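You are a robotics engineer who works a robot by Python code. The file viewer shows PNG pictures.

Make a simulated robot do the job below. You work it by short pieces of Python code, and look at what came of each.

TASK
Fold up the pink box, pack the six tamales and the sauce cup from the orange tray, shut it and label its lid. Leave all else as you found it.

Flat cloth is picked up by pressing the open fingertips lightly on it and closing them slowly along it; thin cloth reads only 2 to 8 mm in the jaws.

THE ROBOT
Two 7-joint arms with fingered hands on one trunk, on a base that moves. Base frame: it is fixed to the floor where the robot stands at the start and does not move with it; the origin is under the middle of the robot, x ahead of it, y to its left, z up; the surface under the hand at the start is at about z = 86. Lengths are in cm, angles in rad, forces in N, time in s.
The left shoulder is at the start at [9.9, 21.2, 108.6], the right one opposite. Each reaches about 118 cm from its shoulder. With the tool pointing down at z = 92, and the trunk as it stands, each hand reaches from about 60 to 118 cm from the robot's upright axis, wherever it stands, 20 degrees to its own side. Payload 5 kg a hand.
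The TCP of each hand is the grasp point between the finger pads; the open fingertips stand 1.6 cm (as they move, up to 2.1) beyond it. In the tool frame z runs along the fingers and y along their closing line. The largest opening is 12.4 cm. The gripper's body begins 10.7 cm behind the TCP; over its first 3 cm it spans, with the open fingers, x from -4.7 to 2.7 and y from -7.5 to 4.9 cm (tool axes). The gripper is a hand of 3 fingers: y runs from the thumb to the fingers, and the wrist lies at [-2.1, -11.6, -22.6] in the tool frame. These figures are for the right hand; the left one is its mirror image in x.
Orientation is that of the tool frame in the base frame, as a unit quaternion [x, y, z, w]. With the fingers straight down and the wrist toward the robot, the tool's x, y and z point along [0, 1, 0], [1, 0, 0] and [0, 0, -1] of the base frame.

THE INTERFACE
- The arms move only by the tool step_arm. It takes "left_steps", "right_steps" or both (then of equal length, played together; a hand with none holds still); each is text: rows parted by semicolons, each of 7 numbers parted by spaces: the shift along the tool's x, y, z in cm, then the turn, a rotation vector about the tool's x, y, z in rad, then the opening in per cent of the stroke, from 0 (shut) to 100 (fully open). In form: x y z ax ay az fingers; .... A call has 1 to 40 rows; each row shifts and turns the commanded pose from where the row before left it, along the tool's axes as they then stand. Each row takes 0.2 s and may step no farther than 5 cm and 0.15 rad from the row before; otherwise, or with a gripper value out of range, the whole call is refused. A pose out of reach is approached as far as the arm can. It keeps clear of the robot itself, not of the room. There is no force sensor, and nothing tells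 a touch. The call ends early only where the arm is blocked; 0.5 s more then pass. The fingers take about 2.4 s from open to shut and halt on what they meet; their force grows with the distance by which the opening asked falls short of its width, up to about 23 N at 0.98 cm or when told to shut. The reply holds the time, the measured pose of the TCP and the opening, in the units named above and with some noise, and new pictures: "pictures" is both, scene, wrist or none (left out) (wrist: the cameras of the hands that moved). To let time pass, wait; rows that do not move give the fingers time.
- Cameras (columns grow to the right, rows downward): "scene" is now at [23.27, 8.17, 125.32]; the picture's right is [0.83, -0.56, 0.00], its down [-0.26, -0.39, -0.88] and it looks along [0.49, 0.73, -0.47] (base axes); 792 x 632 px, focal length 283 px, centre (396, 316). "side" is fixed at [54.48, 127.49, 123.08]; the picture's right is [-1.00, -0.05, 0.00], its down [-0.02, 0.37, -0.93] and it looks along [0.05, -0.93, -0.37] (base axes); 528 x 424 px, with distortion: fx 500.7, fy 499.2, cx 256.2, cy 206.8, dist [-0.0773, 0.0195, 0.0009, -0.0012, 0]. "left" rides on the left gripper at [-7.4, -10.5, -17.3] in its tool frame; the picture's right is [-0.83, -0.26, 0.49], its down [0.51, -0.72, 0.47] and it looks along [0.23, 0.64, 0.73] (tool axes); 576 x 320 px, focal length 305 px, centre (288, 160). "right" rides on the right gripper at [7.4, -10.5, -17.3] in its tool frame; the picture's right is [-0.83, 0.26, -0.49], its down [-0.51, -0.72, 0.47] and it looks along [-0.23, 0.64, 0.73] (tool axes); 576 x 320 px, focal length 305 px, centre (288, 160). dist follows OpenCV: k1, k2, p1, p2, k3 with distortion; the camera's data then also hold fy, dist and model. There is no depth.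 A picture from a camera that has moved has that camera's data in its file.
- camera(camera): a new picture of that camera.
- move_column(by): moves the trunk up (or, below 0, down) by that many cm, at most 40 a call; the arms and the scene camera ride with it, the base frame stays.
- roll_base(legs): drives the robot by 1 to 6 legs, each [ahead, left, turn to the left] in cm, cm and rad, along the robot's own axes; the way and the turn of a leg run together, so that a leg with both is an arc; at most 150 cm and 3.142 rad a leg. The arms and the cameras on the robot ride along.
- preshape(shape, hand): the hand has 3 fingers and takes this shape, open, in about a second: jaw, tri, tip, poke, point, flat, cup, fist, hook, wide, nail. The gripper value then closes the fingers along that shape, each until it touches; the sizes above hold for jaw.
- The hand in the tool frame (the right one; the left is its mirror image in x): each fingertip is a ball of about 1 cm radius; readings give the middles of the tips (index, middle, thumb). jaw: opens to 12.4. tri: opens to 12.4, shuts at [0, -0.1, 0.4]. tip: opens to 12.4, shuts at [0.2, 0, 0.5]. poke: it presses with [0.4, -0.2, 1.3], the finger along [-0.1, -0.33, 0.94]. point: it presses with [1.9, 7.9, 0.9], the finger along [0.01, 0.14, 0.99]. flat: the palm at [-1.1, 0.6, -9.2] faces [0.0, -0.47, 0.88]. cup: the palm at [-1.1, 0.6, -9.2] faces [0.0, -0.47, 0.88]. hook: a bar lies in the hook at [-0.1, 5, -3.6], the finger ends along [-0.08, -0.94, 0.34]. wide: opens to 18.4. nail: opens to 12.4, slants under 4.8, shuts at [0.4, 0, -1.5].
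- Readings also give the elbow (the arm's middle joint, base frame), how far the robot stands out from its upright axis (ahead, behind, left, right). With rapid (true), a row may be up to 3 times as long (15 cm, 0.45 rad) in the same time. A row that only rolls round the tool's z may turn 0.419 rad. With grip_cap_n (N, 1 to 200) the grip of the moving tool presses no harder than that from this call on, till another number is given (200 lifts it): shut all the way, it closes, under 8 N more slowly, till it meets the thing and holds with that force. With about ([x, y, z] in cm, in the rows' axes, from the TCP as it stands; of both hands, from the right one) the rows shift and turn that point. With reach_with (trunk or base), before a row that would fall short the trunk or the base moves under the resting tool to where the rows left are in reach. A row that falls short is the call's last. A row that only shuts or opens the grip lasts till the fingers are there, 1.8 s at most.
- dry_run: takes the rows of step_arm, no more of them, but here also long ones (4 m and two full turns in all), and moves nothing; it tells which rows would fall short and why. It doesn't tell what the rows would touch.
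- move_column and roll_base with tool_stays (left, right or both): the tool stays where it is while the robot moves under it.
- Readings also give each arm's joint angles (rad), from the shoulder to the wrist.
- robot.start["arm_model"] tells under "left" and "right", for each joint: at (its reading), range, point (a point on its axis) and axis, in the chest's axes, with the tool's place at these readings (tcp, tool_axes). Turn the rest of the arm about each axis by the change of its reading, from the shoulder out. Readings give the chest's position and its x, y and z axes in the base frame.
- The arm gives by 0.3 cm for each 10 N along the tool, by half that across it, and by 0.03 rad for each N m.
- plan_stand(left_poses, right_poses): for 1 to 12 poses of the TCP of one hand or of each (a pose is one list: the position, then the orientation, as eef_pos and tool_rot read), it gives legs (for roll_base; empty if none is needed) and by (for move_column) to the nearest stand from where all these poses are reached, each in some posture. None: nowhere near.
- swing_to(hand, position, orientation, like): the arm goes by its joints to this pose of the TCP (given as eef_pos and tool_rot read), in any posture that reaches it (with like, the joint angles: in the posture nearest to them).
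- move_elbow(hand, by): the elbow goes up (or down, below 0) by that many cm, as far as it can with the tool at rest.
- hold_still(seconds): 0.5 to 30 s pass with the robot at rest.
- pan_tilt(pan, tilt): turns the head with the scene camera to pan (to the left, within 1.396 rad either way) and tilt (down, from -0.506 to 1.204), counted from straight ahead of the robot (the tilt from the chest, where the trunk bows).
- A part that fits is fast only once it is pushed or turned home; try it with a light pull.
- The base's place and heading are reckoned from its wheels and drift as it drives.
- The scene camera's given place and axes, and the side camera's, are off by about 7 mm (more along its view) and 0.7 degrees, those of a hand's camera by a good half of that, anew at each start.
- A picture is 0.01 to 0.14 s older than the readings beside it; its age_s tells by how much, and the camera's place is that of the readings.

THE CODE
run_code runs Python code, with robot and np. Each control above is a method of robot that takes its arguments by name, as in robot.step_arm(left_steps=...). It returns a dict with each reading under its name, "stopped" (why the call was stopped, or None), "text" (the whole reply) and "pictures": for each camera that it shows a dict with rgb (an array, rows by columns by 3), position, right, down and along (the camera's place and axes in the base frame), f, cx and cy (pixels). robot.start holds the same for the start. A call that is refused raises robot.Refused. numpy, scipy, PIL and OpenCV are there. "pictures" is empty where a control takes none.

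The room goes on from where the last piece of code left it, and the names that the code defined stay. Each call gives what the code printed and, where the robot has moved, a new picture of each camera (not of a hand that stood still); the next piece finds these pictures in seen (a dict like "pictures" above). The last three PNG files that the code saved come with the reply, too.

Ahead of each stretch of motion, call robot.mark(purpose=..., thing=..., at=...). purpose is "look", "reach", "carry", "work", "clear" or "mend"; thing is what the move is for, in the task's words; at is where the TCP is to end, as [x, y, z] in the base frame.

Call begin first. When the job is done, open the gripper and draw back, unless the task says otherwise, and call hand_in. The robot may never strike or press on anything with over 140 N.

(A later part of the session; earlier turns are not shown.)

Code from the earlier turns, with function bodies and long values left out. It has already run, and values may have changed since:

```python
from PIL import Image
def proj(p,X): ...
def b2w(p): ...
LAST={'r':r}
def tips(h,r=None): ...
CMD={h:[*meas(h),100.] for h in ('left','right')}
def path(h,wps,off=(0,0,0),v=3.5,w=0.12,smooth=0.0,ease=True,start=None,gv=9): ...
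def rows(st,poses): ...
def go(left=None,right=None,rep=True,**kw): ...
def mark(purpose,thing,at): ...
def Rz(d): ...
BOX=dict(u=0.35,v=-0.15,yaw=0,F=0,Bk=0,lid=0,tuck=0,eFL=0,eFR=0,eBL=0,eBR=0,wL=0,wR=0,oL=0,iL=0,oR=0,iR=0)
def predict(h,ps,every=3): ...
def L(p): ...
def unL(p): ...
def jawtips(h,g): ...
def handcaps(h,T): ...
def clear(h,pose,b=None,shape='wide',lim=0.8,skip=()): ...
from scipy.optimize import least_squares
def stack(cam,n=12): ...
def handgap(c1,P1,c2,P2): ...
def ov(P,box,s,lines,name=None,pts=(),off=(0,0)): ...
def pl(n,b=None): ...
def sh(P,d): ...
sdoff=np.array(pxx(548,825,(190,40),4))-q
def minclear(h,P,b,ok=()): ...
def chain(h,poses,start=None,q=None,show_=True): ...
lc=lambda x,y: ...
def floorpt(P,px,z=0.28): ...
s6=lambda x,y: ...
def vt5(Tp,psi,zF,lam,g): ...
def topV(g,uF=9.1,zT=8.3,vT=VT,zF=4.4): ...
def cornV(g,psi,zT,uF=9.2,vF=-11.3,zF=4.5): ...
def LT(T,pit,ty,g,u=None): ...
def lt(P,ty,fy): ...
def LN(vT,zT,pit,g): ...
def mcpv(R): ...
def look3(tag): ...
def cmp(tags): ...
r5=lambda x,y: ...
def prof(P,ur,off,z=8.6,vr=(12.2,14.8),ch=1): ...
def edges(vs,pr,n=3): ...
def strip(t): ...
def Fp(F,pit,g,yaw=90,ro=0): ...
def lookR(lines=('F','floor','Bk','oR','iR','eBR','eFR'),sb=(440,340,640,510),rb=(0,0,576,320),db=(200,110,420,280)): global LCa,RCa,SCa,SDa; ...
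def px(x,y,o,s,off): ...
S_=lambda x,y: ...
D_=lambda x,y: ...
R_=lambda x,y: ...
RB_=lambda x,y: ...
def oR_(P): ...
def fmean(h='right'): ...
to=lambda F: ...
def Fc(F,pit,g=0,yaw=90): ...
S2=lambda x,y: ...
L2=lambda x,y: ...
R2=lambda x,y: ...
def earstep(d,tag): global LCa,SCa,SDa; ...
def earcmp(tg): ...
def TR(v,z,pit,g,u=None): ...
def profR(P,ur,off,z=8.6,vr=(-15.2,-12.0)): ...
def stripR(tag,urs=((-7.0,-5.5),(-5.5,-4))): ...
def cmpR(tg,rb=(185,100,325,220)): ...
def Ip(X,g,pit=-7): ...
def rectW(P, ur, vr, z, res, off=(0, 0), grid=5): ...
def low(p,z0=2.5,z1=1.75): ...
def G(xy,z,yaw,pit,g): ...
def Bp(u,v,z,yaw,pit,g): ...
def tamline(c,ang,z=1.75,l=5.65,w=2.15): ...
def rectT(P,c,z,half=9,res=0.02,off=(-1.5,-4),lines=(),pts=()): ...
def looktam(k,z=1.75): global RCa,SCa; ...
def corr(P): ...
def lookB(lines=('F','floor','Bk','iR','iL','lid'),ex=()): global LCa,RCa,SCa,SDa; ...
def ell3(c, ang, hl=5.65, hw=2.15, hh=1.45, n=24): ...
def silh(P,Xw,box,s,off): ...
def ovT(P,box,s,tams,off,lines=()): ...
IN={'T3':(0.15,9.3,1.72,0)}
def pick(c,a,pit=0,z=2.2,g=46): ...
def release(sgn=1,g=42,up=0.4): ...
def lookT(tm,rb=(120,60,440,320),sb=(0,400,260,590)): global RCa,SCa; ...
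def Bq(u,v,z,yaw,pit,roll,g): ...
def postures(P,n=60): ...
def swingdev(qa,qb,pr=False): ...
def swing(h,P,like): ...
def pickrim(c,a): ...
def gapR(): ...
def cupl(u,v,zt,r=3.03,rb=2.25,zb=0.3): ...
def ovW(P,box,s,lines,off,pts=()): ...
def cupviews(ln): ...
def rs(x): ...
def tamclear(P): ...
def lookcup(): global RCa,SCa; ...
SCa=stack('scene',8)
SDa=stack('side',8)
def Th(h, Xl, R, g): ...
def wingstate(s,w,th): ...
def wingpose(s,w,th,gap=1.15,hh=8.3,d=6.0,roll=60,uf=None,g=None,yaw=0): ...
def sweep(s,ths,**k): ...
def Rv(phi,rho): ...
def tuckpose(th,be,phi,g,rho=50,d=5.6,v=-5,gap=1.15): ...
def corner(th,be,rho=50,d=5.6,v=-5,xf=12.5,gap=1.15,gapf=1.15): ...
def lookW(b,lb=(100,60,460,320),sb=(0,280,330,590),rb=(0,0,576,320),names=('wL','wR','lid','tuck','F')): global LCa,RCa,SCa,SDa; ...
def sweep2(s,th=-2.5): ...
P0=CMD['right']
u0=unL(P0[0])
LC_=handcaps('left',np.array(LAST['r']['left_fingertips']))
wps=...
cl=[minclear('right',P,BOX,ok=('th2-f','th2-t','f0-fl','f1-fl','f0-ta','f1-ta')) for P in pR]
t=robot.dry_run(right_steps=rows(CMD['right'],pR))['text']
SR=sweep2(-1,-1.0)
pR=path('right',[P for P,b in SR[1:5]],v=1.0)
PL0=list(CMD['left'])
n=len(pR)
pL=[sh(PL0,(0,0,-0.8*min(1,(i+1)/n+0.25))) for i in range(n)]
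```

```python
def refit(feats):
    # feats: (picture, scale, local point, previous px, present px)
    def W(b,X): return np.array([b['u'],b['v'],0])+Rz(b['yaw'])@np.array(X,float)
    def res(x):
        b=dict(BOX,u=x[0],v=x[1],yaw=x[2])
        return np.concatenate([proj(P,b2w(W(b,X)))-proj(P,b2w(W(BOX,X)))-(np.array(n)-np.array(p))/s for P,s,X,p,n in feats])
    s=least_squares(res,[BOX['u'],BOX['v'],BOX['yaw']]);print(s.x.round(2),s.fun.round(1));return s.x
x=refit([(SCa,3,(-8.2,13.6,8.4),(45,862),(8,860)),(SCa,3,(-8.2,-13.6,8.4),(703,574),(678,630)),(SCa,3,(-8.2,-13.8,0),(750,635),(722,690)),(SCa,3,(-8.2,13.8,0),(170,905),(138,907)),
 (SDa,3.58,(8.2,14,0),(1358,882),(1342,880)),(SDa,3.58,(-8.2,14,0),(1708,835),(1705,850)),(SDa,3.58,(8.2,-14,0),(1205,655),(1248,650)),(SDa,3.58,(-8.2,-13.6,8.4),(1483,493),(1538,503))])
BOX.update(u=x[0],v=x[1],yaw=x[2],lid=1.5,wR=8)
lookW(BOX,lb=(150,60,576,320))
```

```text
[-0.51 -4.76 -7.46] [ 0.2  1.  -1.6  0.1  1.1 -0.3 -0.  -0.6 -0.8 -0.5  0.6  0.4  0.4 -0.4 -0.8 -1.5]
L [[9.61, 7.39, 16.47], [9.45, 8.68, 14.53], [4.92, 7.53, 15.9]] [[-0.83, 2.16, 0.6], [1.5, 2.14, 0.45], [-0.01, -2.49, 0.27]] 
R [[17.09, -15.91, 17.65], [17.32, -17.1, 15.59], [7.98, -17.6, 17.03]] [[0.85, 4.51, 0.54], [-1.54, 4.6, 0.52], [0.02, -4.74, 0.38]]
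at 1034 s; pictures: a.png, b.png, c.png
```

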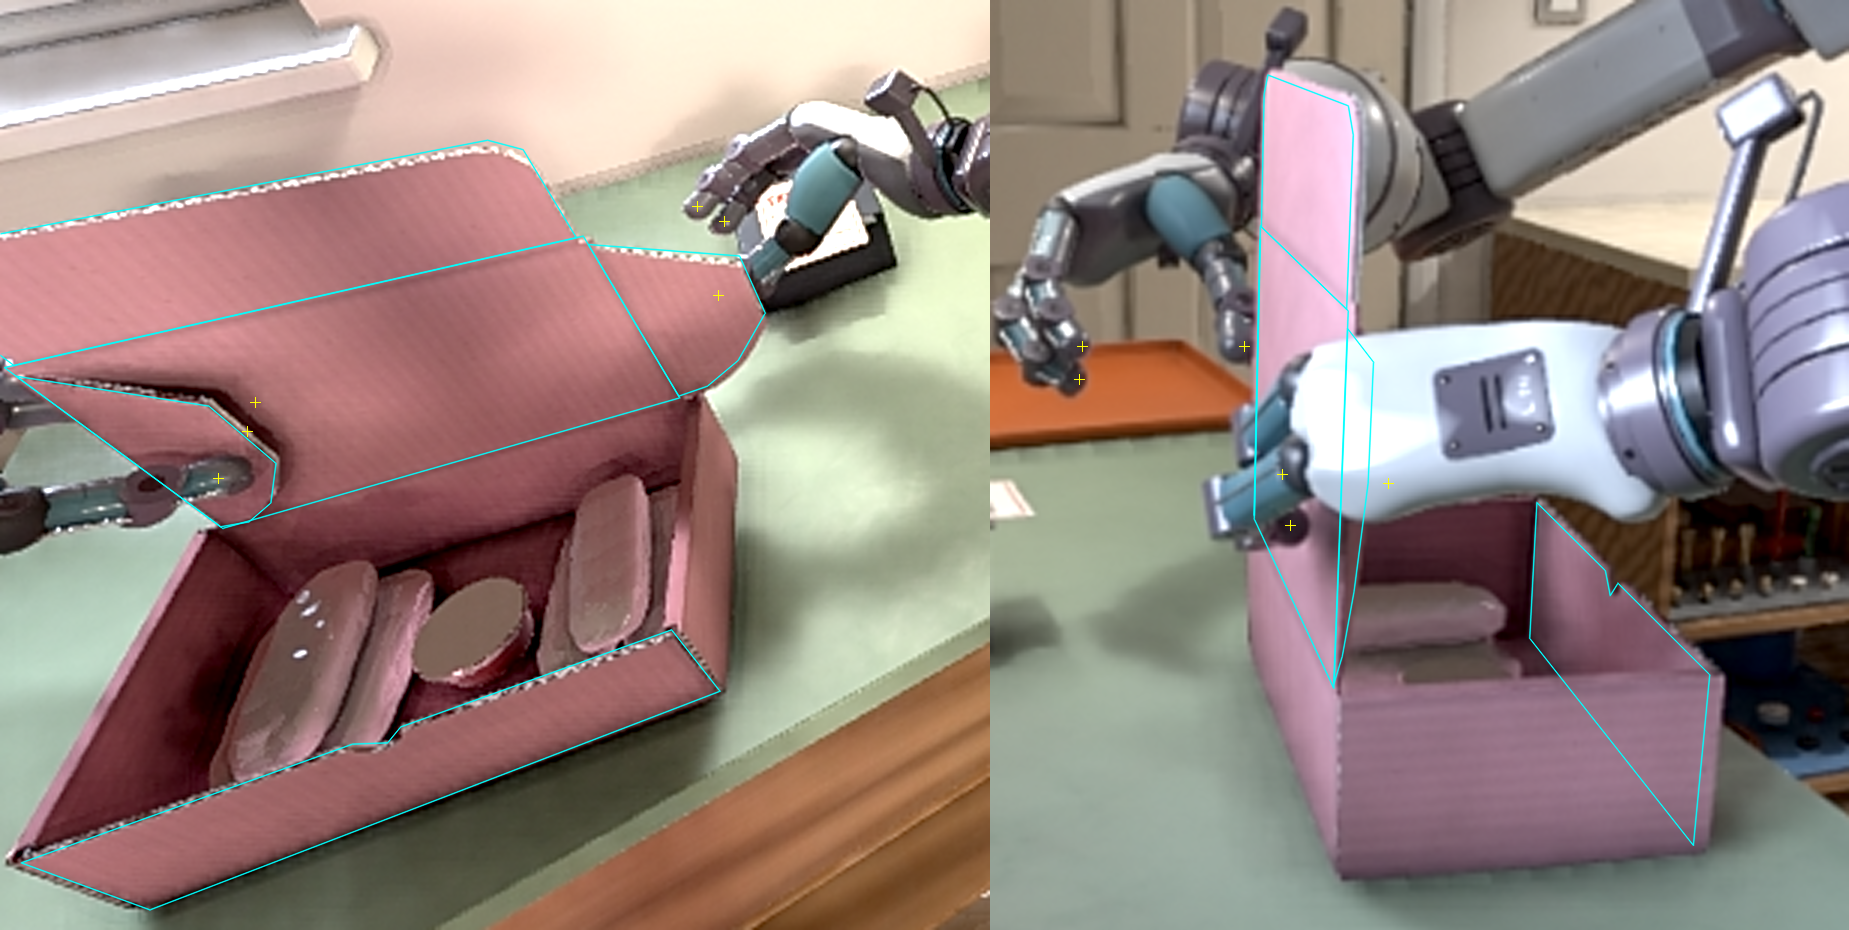

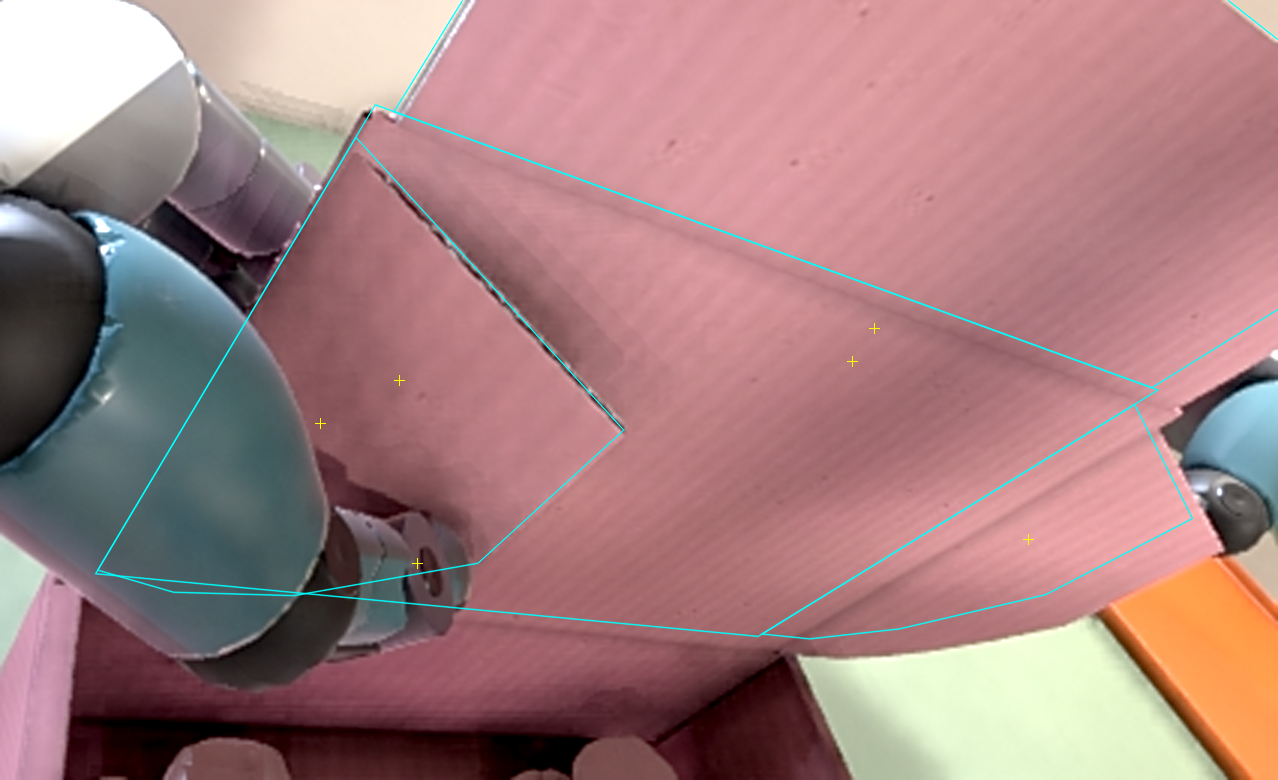

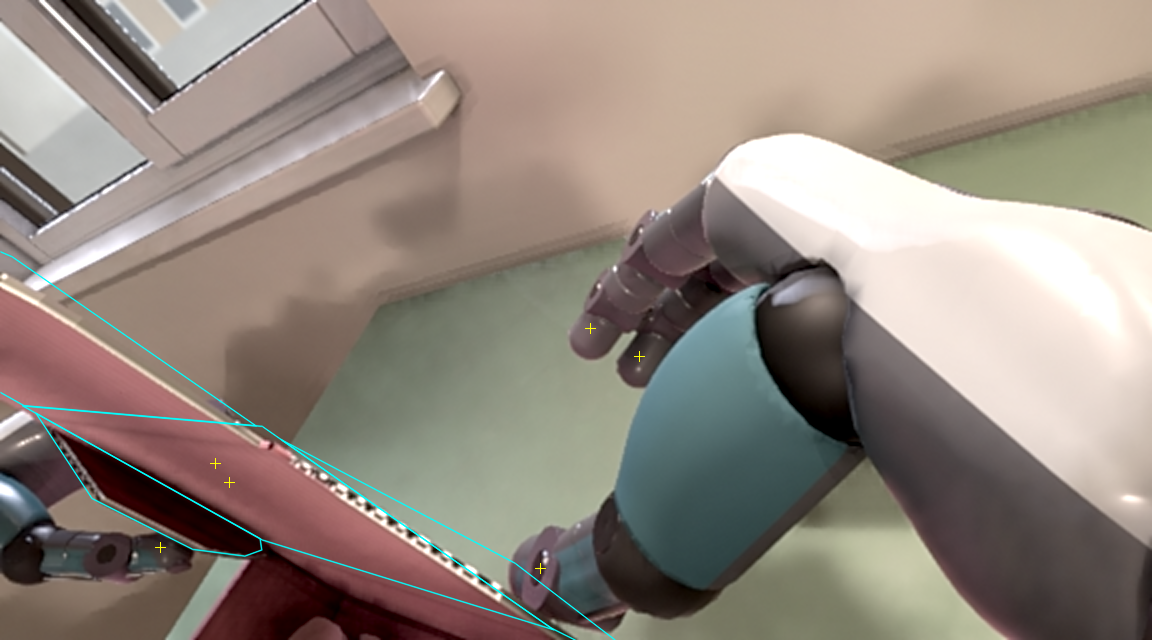

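```python
BOX['wR']=14
def relpath(s,th,hh=8.0):
    uf=8.2-hh*np.sin(np.radians(th))+1.2
    o=[wingpose(s,w,th,uf=u_,d=5.9,hh=hh,gap=gp)[0] for w,u_,gp in ((148,uf+0.1,1.15),(130,uf+0.3,1.2),(110,uf+0.7,1.3))]
    o.append(wingpose(s,88,th,g=55,d=5.9,hh=hh,gap=1.6)[0]);o.append(wingpose(s,70,th,g=55,d=6.3,hh=hh,gap=2.2)[0]);return o
RL=relpath(1,1.0)
bb=dict(BOX,wL=85)
Lin=Bq(-0.5,-0.3,11.8,-4,0,0,55);Ldn=Bq(-0.5,-0.3,1.3,-4,0,0,55)
w2=[sh(RL[-1],(-6,1.0,0)),Bq(-7.5,15,16.5,0,0,-45,55),Bq(-6,6.5,15.5,-2,0,-18,55),Bq(-1.6,0.3,14,-4,0,-2,55),Lin]
p1=path('left',RL,v=1.6,gv=7,ease=False);p2=path('left',w2,start=p1[-1],v=3.2,w=0.13,smooth=0.5)
print(len(p1),len(p2));print([minclear('left',P,bb) for P in p2]);predict('left',p1+p2,4)
print(chain('left',[RL[-1]]+w2+[Ldn])[-1],clear('left',Ldn,bb,shape='jaw',lim=0.9))
print(robot.dry_run(left_steps=rows(CMD['left'],p1+p2+[Ldn]))['text'])
```

```text
8 14
[(2.71, 'th2-wL'), (3.04, 'th2-wL'), (3.01, 'f0-wL'), (1.95, 'f0-wL'), (0.9, 'f0-wL'), (1.51, 'f0-wL'), (-0.18, 'f0-wL'), (-0.99, 'f1-wL'), (0.23, 'f1-wL'), (2.94, 'f1-wL'), (3.1, 'f1-lid'), (1.41, 'f1-lid'), (0.38, 'f1-lid'), (-0.08, 'f1-lid')]
0 [ 7.3  2.8 16.5] [ 1.12  1.27 -0.89  1.74  2.32 -0.63  0.09] e 0.00 m 0.54 bulb,elb,wr [-15.  30.  27.] [-44.  39.  31.] [-2. 25. 26.]
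4 [ 7.4  7.3 16.5] [ 1.09  1.28 -0.85  1.65  2.41 -0.72 -0.01] e 0.00 m 0.46 bulb,elb,wr [-15.  33.  28.] [-44.  39.  32.] [-1. 29. 26.]
8 [ 8.  11.6 16.6] [ 1.09  1.29 -0.82  1.56  2.46 -0.81 -0.08] e 0.00 m 0.40 bulb,elb,wr [-14.  36.  28.] [-44.  39.  32.] [-1. 34. 26.]
12 [-3.1 11.7 16.5] [ 0.94  1.59 -0.84  1.89  2.51 -0.6  -0.17] e 0.00 m 0.35 bulb,elb,wr [-25.  36.  33.] [-53.  42.  42.] [-12.  32.  29.]
16 [-5.7  4.1 15.7] [ 0.96  1.53 -0.71  2.21  1.41 -0.73  0.68] e 0.00 m 0.30 bulb,elb,wr [-26.  25.  37.] [-52.  42.  40.] [-15.  17.  36.]
20 [-1.5 -4.6 12.6] [ 1.17  1.1  -0.83  2.27  0.85 -1.32  0.83] e 0.00 m 0.24 bulb,elb,wr [-20.  12.  32.] [-38.  35.  27.] [-12.   0.  35.]
21 [-1.  -5.  11.8] [ 1.17  1.08 -0.85  2.26  0.82 -1.33  0.83] e 0.00 m 0.25 bulb,elb,wr [-19.  11.  31.] [-37.  35.  26.] [-12.  -1.  34.]
(np.float64(0.27), np.float64(0.0), [1.02, 1.06, -0.92, 2.19, 0.64, -1.18, 0.85], [[-20.0, 11.0, 23.0], [-40.0, 34.0, 23.0], [-12.0, -1.0, 24.0]]) {'f0-Bk': 0.27, 'f0-floor': -0.49, 'f0-table': -0.2, 'f1-Bk': 0.11, 'f1-floor': -0.49, 'f1-table': -0.2, 'th0-F': 0.34, 'th1-F': 0.84, 'th2-floor': -0.39, 'th2-table': -0.1}
every row is in reach
left fingertips at the last pose, as now bent (base frame): [[52.2, 42.4, 86.8], [51.9, 44.7, 86.9], [47.4, 42.6, 87.0]]
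at 1034 s; pictures: scene, side
```

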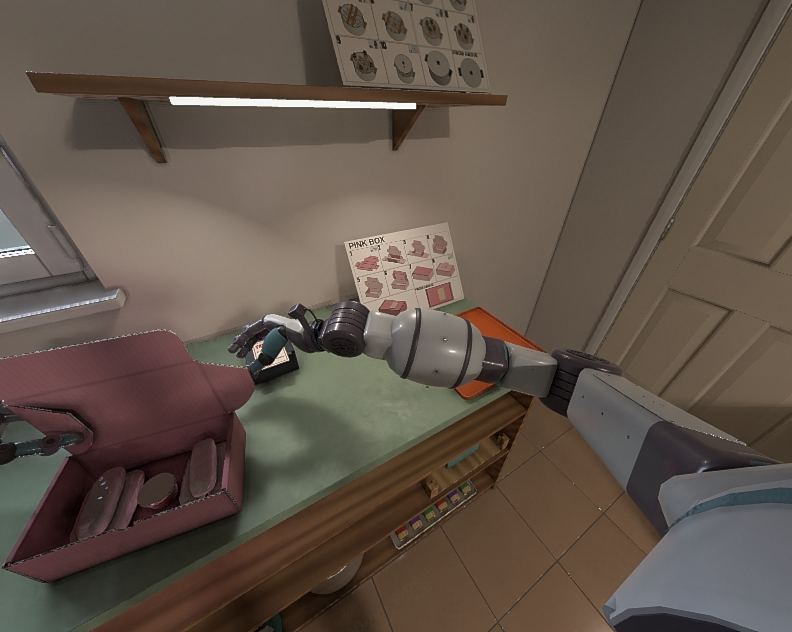

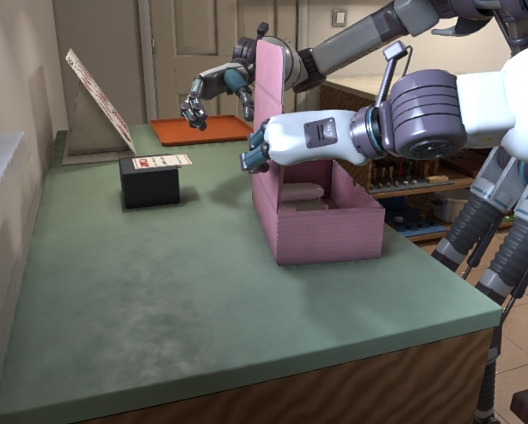

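```python
RR=wingpose(-1,8,1.0,g=58,d=6.5,gap=1.9)[0];RR[1]=CMD['right'][1]
pR=path('right',[RR],v=0.5,ease=False)
p1=path('left',RL+[sh(RL[-1],(-4,1.0,0))],v=1.6,gv=7,ease=False,smooth=0.3)
mark('clear','left wing of the pink box',p1[-1][0]);go(left=p1,right=pR);lookW(dict(BOX,wL=85,wR=6),lb=(150,60,576,320))
```

```text
left tcp [ 5.25 12.72 16.68] err [ 0.07 -0.05  0.12] rot err [ 0.31 -0.53 -0.03] w 6.59 elbow [-47.  40.  34.] q [ 1.04  1.36 -0.83  1.61  2.54 -0.78 -0.16]
   tips [[9.38, 11.23, 17.28], [9.54, 12.52, 15.15], [0.75, 13.0, 16.41]]
right tcp [ 10.44 -26.01  17.02] err [-0.09 -0.05  0.05] rot err [ 0.02  0.1  -0.04] w 7.11 elbow [-29. -80.  20.] q [ 1.23  0.79 -0.99  1.94  0.93 -0.6   1.43]
   tips [[14.96, -25.16, 17.48], [15.03, -26.37, 15.42], [5.7, -25.63, 16.86]]
L [[7.73, 17.13, 17.28], [7.72, 18.44, 15.15], [-1.05, 17.77, 16.41]] [[-0.97, 4.29, 0.53], [1.53, 4.26, 0.48], [0.04, -4.5, 0.39]] 
R [[17.98, -18.23, 17.48], [18.22, -19.42, 15.42], [8.87, -19.89, 16.86]] [[0.85, 4.51, 0.54], [-1.54, 4.6, 0.52], [0.02, -4.74, 0.38]]
at 1036 s; pictures: scene, right, left, side, a.png, b.png, c.png
```

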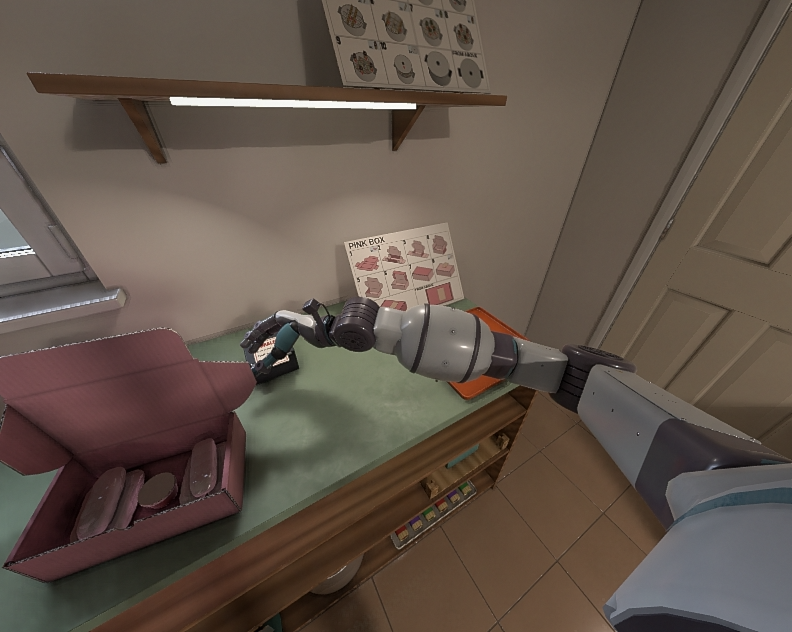

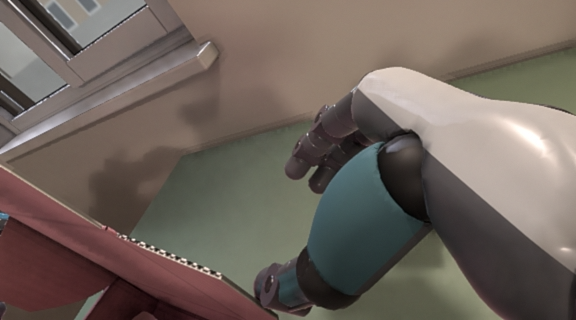

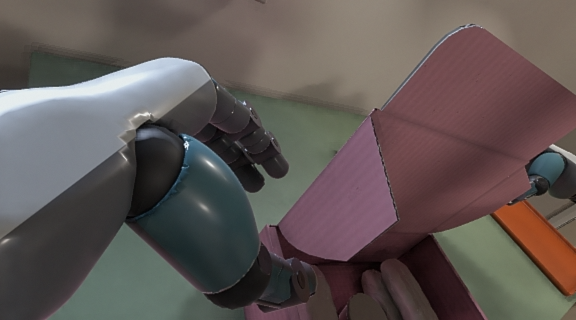

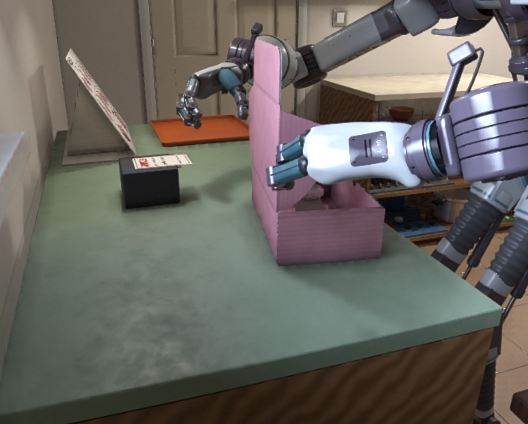

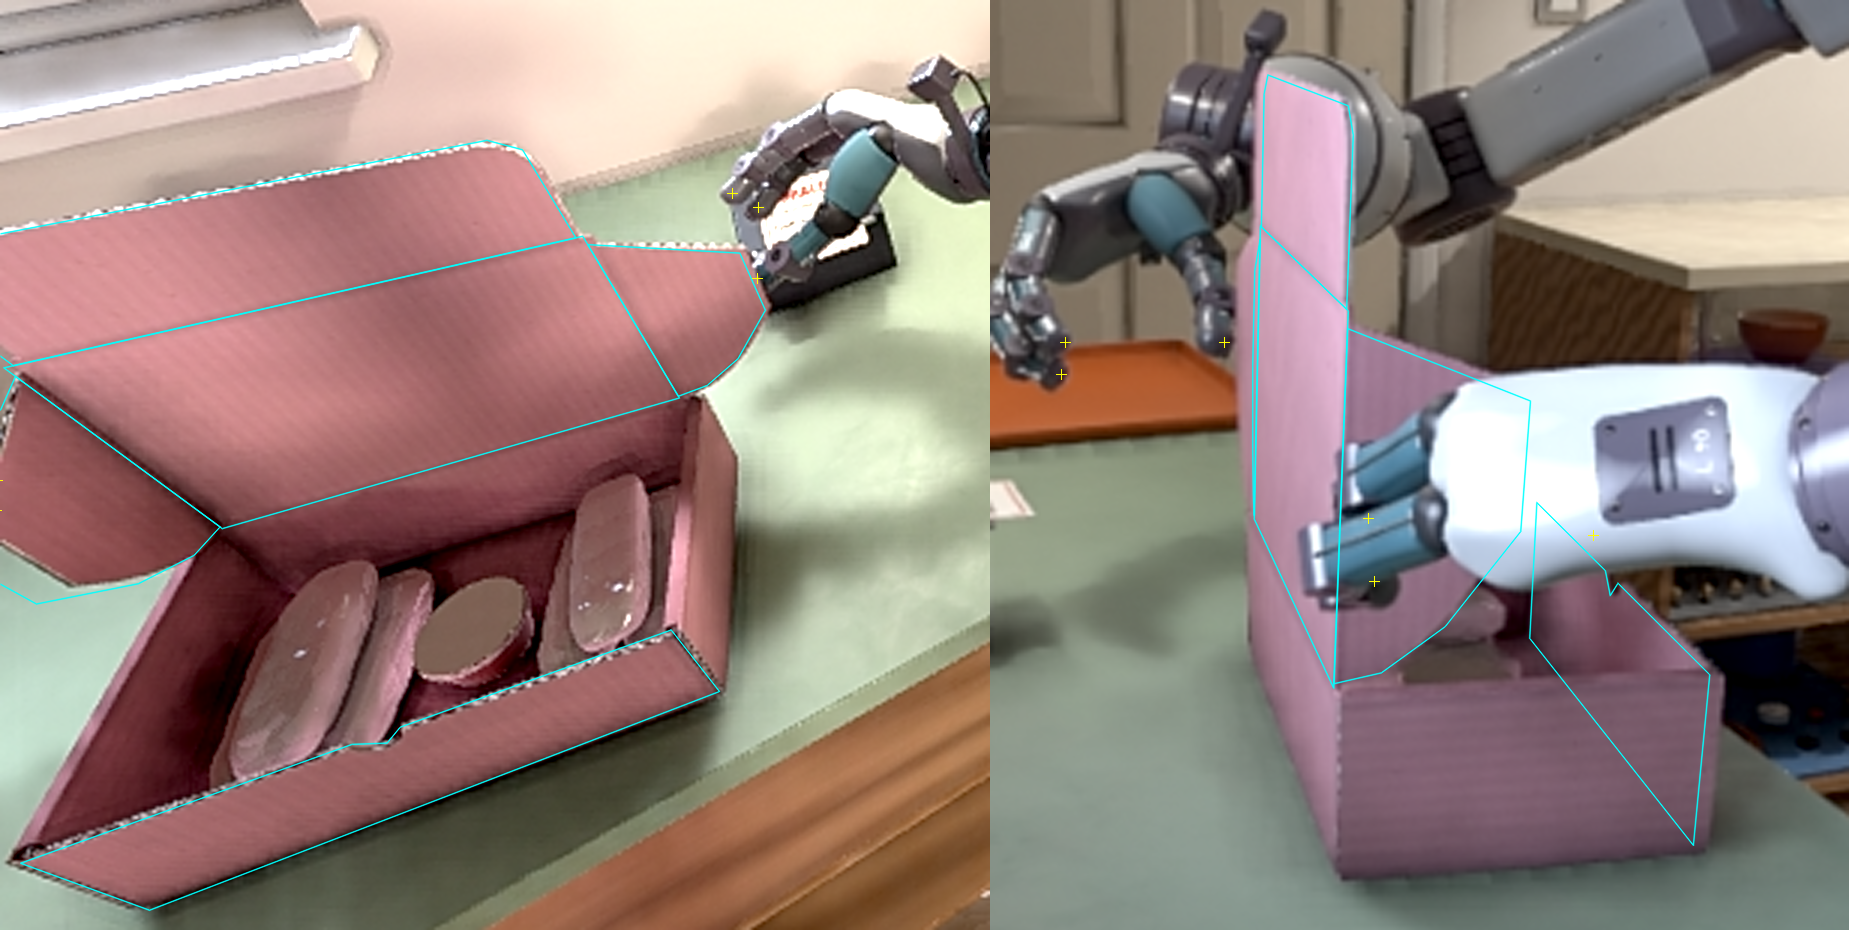

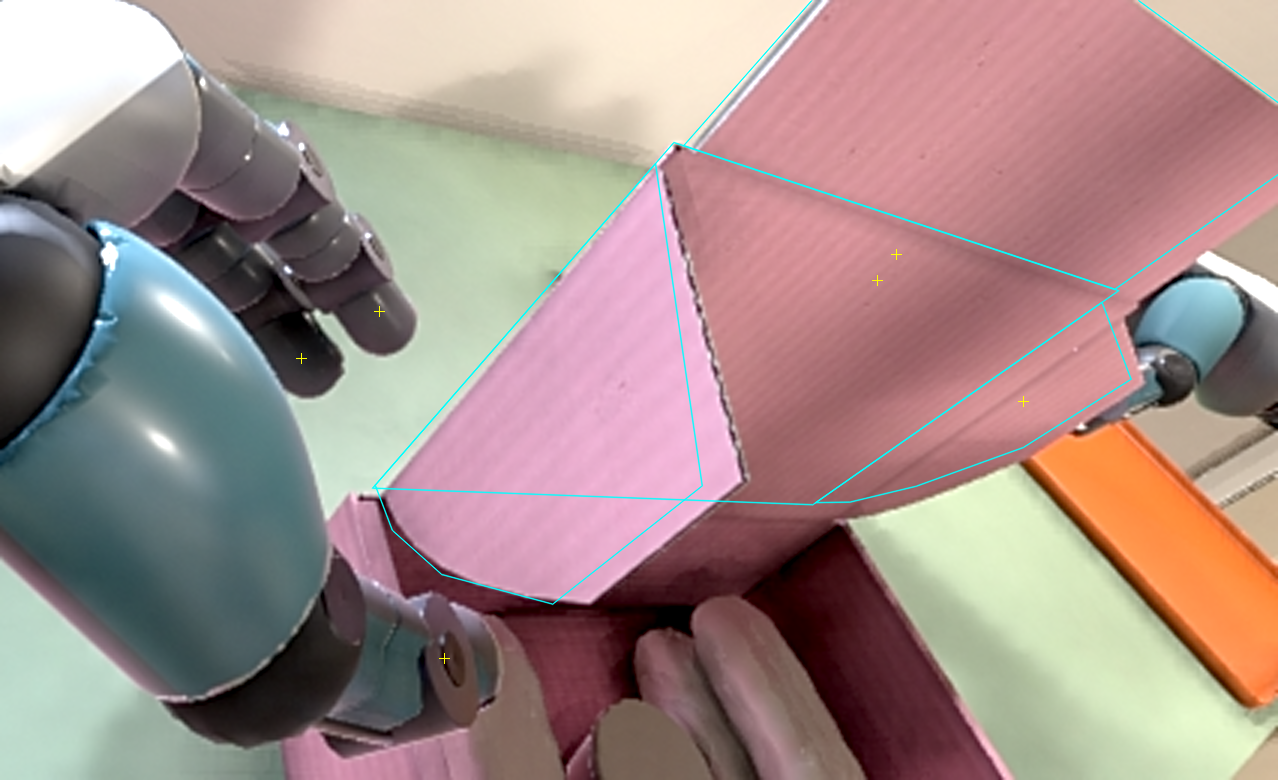

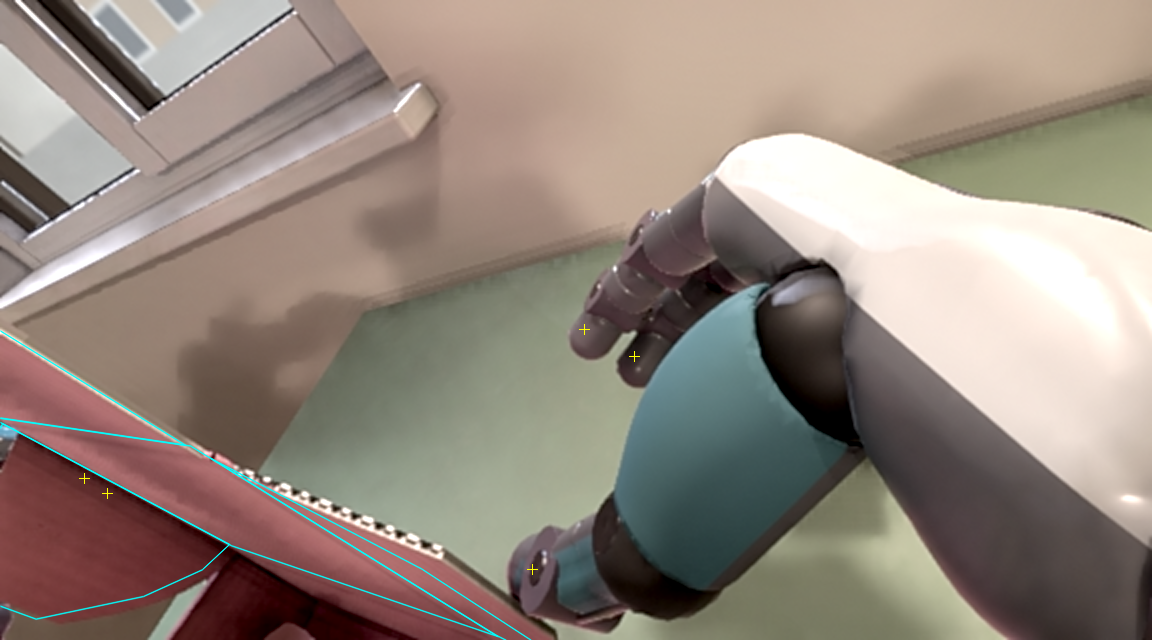

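```python
BOX.update(wL=92,wR=2,lid=1.0)
Lin=Bq(-0.85,-0.3,9.0,-4,0,0,55)
w2=[Bq(-6.5,17.3,16.6,2,0,-56,55),Bq(-9.7,12,16.3,0,0,-38,55),Bq(-7.5,4.5,15.3,-2,0,-14,55),Bq(-1.6,0.0,12.8,-4,0,-1,55),Lin]
p2=path('left',w2,v=3.3,w=0.13,smooth=0.5)
cl=[minclear('left',P,BOX) for P in p2];print(cl)
t=robot.dry_run(left_steps=rows(CMD['left'],p2))['text'];print(t)
if 'every row' in t and min(c[0] for c in cl)>0.25:
    mark('reach','pink box',Bq(-0.5,-0.3,1.3,-4,0,0,55)[0]);go(left=p2)
    LCa=stack('left',8);SCa=stack('scene',8);SDa=stack('side',8)
    cp=[np.array([unL(x) for x in l]) for l in cupl(*L((-0.55,0,0))[:2],3.4,r=2.85)[:1]]
    Image.fromarray(ovT(LCa,(76,0,516,320),3,IN.values(),(-6,-8),[pl('F'),pl('Bk')]+cp)).save('b.png')
    ov(SDa,(220,110,400,280),6,[pl('F'),pl('Bk'),pl('lid')],off=sdoff,pts=[unL(t) for t in tips('left')],name='a.png')
    print([unL(t).round(2) for t in tips('left')])
```

```text
[(3.55, 'f0-wL'), (3.48, 'f0-wL'), (3.36, 'f0-wL'), (3.36, 'f0-wL'), (3.34, 'f0-wL'), (2.68, 'f0-wL'), (1.56, 'f0-wL'), (1.05, 'f1-wL'), (1.55, 'f1-wL'), (3.37, 'f1-wL'), (4, None), (2.91, 'f1-lid'), (1.17, 'f1-lid'), (0.59, 'f1-lid'), (0.38, 'f1-lid')]
every row is in reach
left fingertips at the last pose, as now bent (base frame): [[54.0, 42.5, 94.5], [53.6, 44.9, 94.5], [45.1, 42.2, 94.7]]
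left tcp [-1.4  -4.83  9.02] err [-0.    0.12  0.02] rot err [0.04 0.16 0.01] w 6.6 elbow [-40.  32.  19.] q [ 0.9   0.96 -0.58  2.25  0.73 -1.41  0.71]
   tips [[2.66, -6.42, 8.4], [3.21, -4.26, 8.51], [-5.8, -3.89, 8.64]]
[array([ 3.37, -1.24,  8.4 ]), array([3.63, 0.98, 8.51]), array([-5.36,  0.17,  8.64])]
at 1040 s; pictures: scene, left, side, b.png, a.png
```

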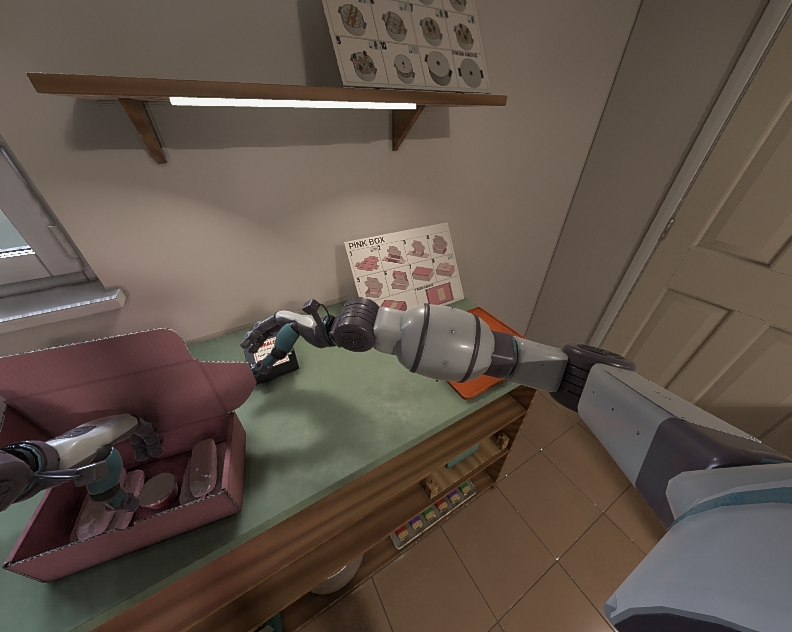

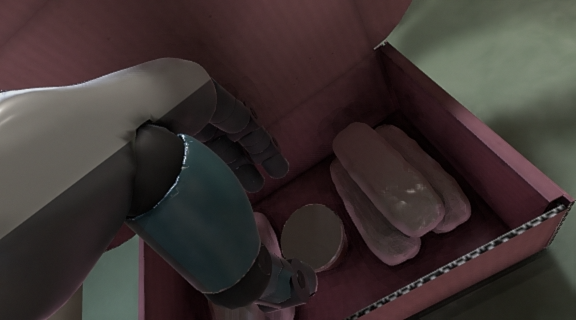

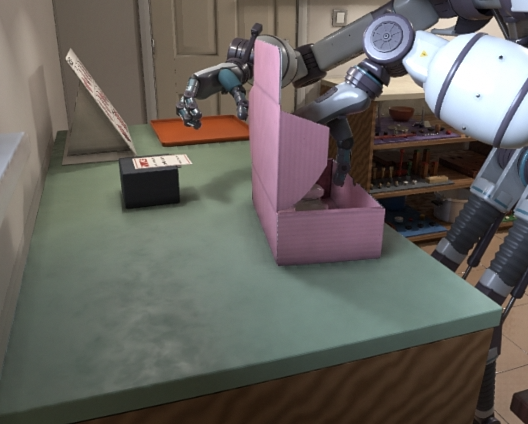

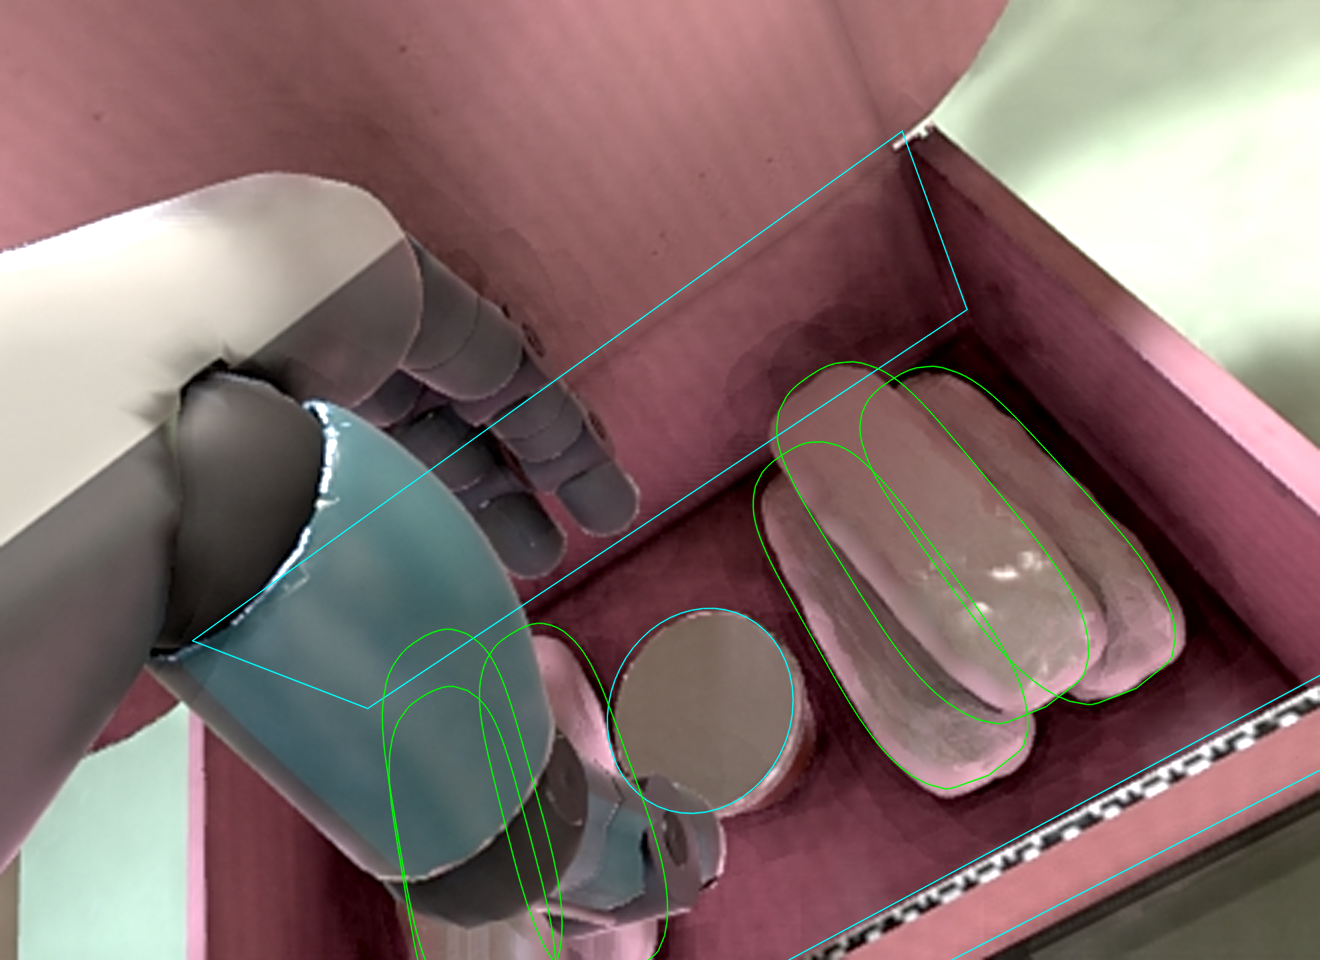

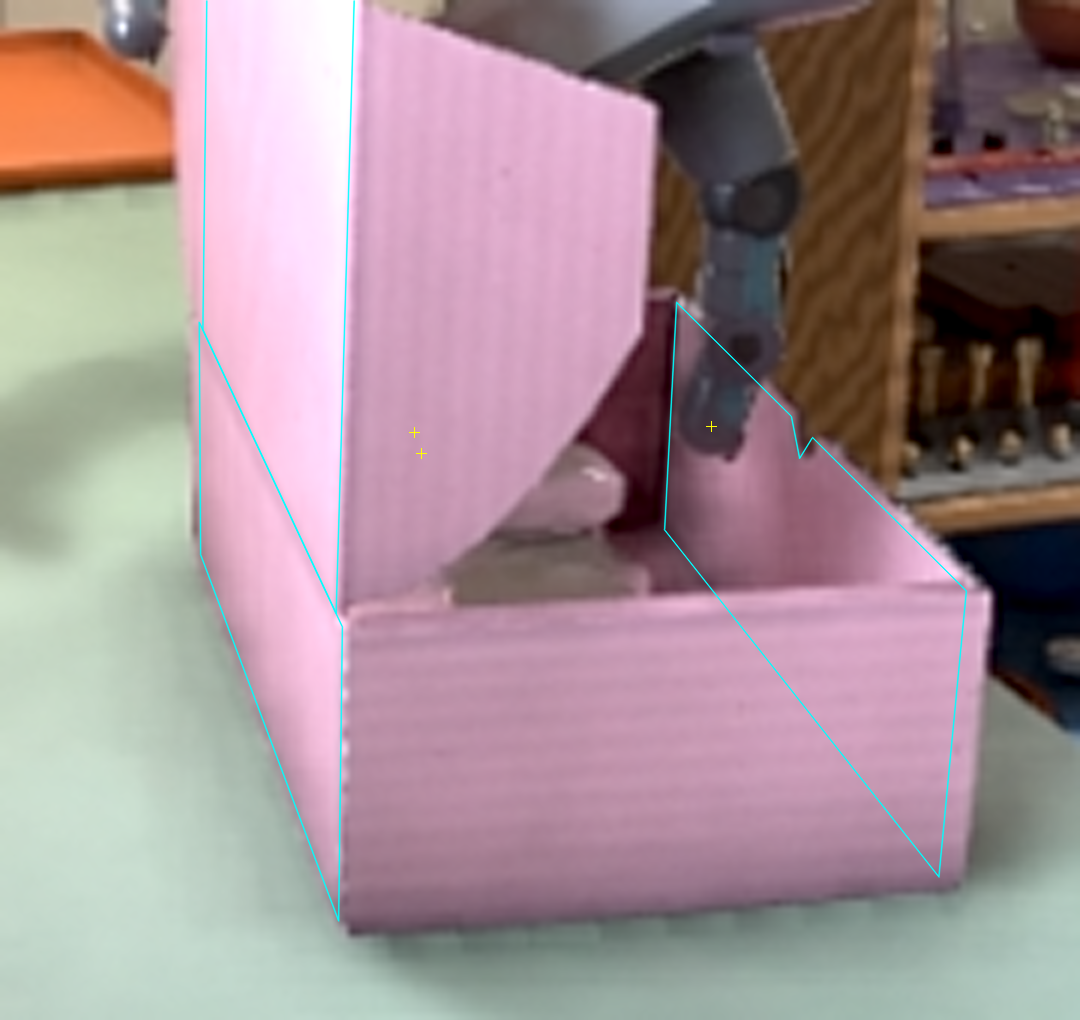

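```python
BOX['u']-=0.1
Ldn=Bq(-0.65,-0.35,1.35,-4,0,0,55)
pL=path('left',[Bq(-0.65,-0.35,2.6,-4,0,0,55)],v=2.0);pL+=[Bq(-0.65,-0.35,z,-4,0,0,55) for z in (2.1,1.7,1.35)]
def sweep3(s,ths,th2=0.0,wend=148):
    out=[]
    for w,th,d in zip((0,15,30,45,60,75,90),ths,(6.6,6.5,6.35,6.2,6.05,5.9,5.8)): out.append(wingpose(s,w,th,g=58,d=d))
    uf=8.2-8.3*np.sin(np.radians(th2))+1.2
    for w,th,u_,d in ((105,(ths[-1]+th2)/2,uf+1.0,5.8),(120,th2,uf+0.35,5.85),(135,th2,uf+0.05,5.9),(wend,th2,uf,6)): out.append(wingpose(s,w,th,uf=u_,d=d))
    return out
SR=sweep3(-1,(1,3,7,10,10,9,7))
mark('work','pink box',Ldn[0]);go(left=pL)
pR=path('right',[P for P,b in SR[:7]],v=1.1)
mark('work','right wing of the pink box',SR[-1][0][0]);go(right=pR);lookW(SR[6][1],lb=(150,0,576,320))
```

```text
left tcp [-1.1  -5.12  1.87] err [ 0.2  -0.1   0.52] rot err [-0.4  -0.23  0.01] w 6.65 elbow [-42.  31.  16.] q [ 0.8   0.94 -0.62  2.19  0.61 -1.29  0.7 ]
   tips [[2.86, -6.87, 1.39], [3.47, -4.52, 1.38], [-5.5, -4.19, 1.46]]
right tcp [  3.52 -19.62  16.46] err [-0.09 -0.14  0.28] rot err [0.14 0.07 0.23] w 7.29 elbow [-31. -76.  13.] q [ 1.06  0.66 -0.91  2.15  0.48 -0.85  1.76]
   tips [[8.11, -19.3, 16.92], [8.05, -20.51, 14.86], [-1.31, -18.77, 16.39]]
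L [[3.98, -1.6, 1.43], [4.2, 0.81, 1.41], [-4.89, -0.07, 1.51]] [[-0.88, 4.46, 0.48], [1.54, 4.52, 0.5], [0.04, -4.49, 0.36]] 
R [[10.54, -13.29, 16.92], [10.63, -14.5, 14.86], [1.13, -13.99, 16.39]] [[0.85, 4.51, 0.54], [-1.54, 4.6, 0.52], [0.05, -4.9, 0.24]]
at 1045 s; pictures: scene, right, left, side, a.png, b.png, c.png
```

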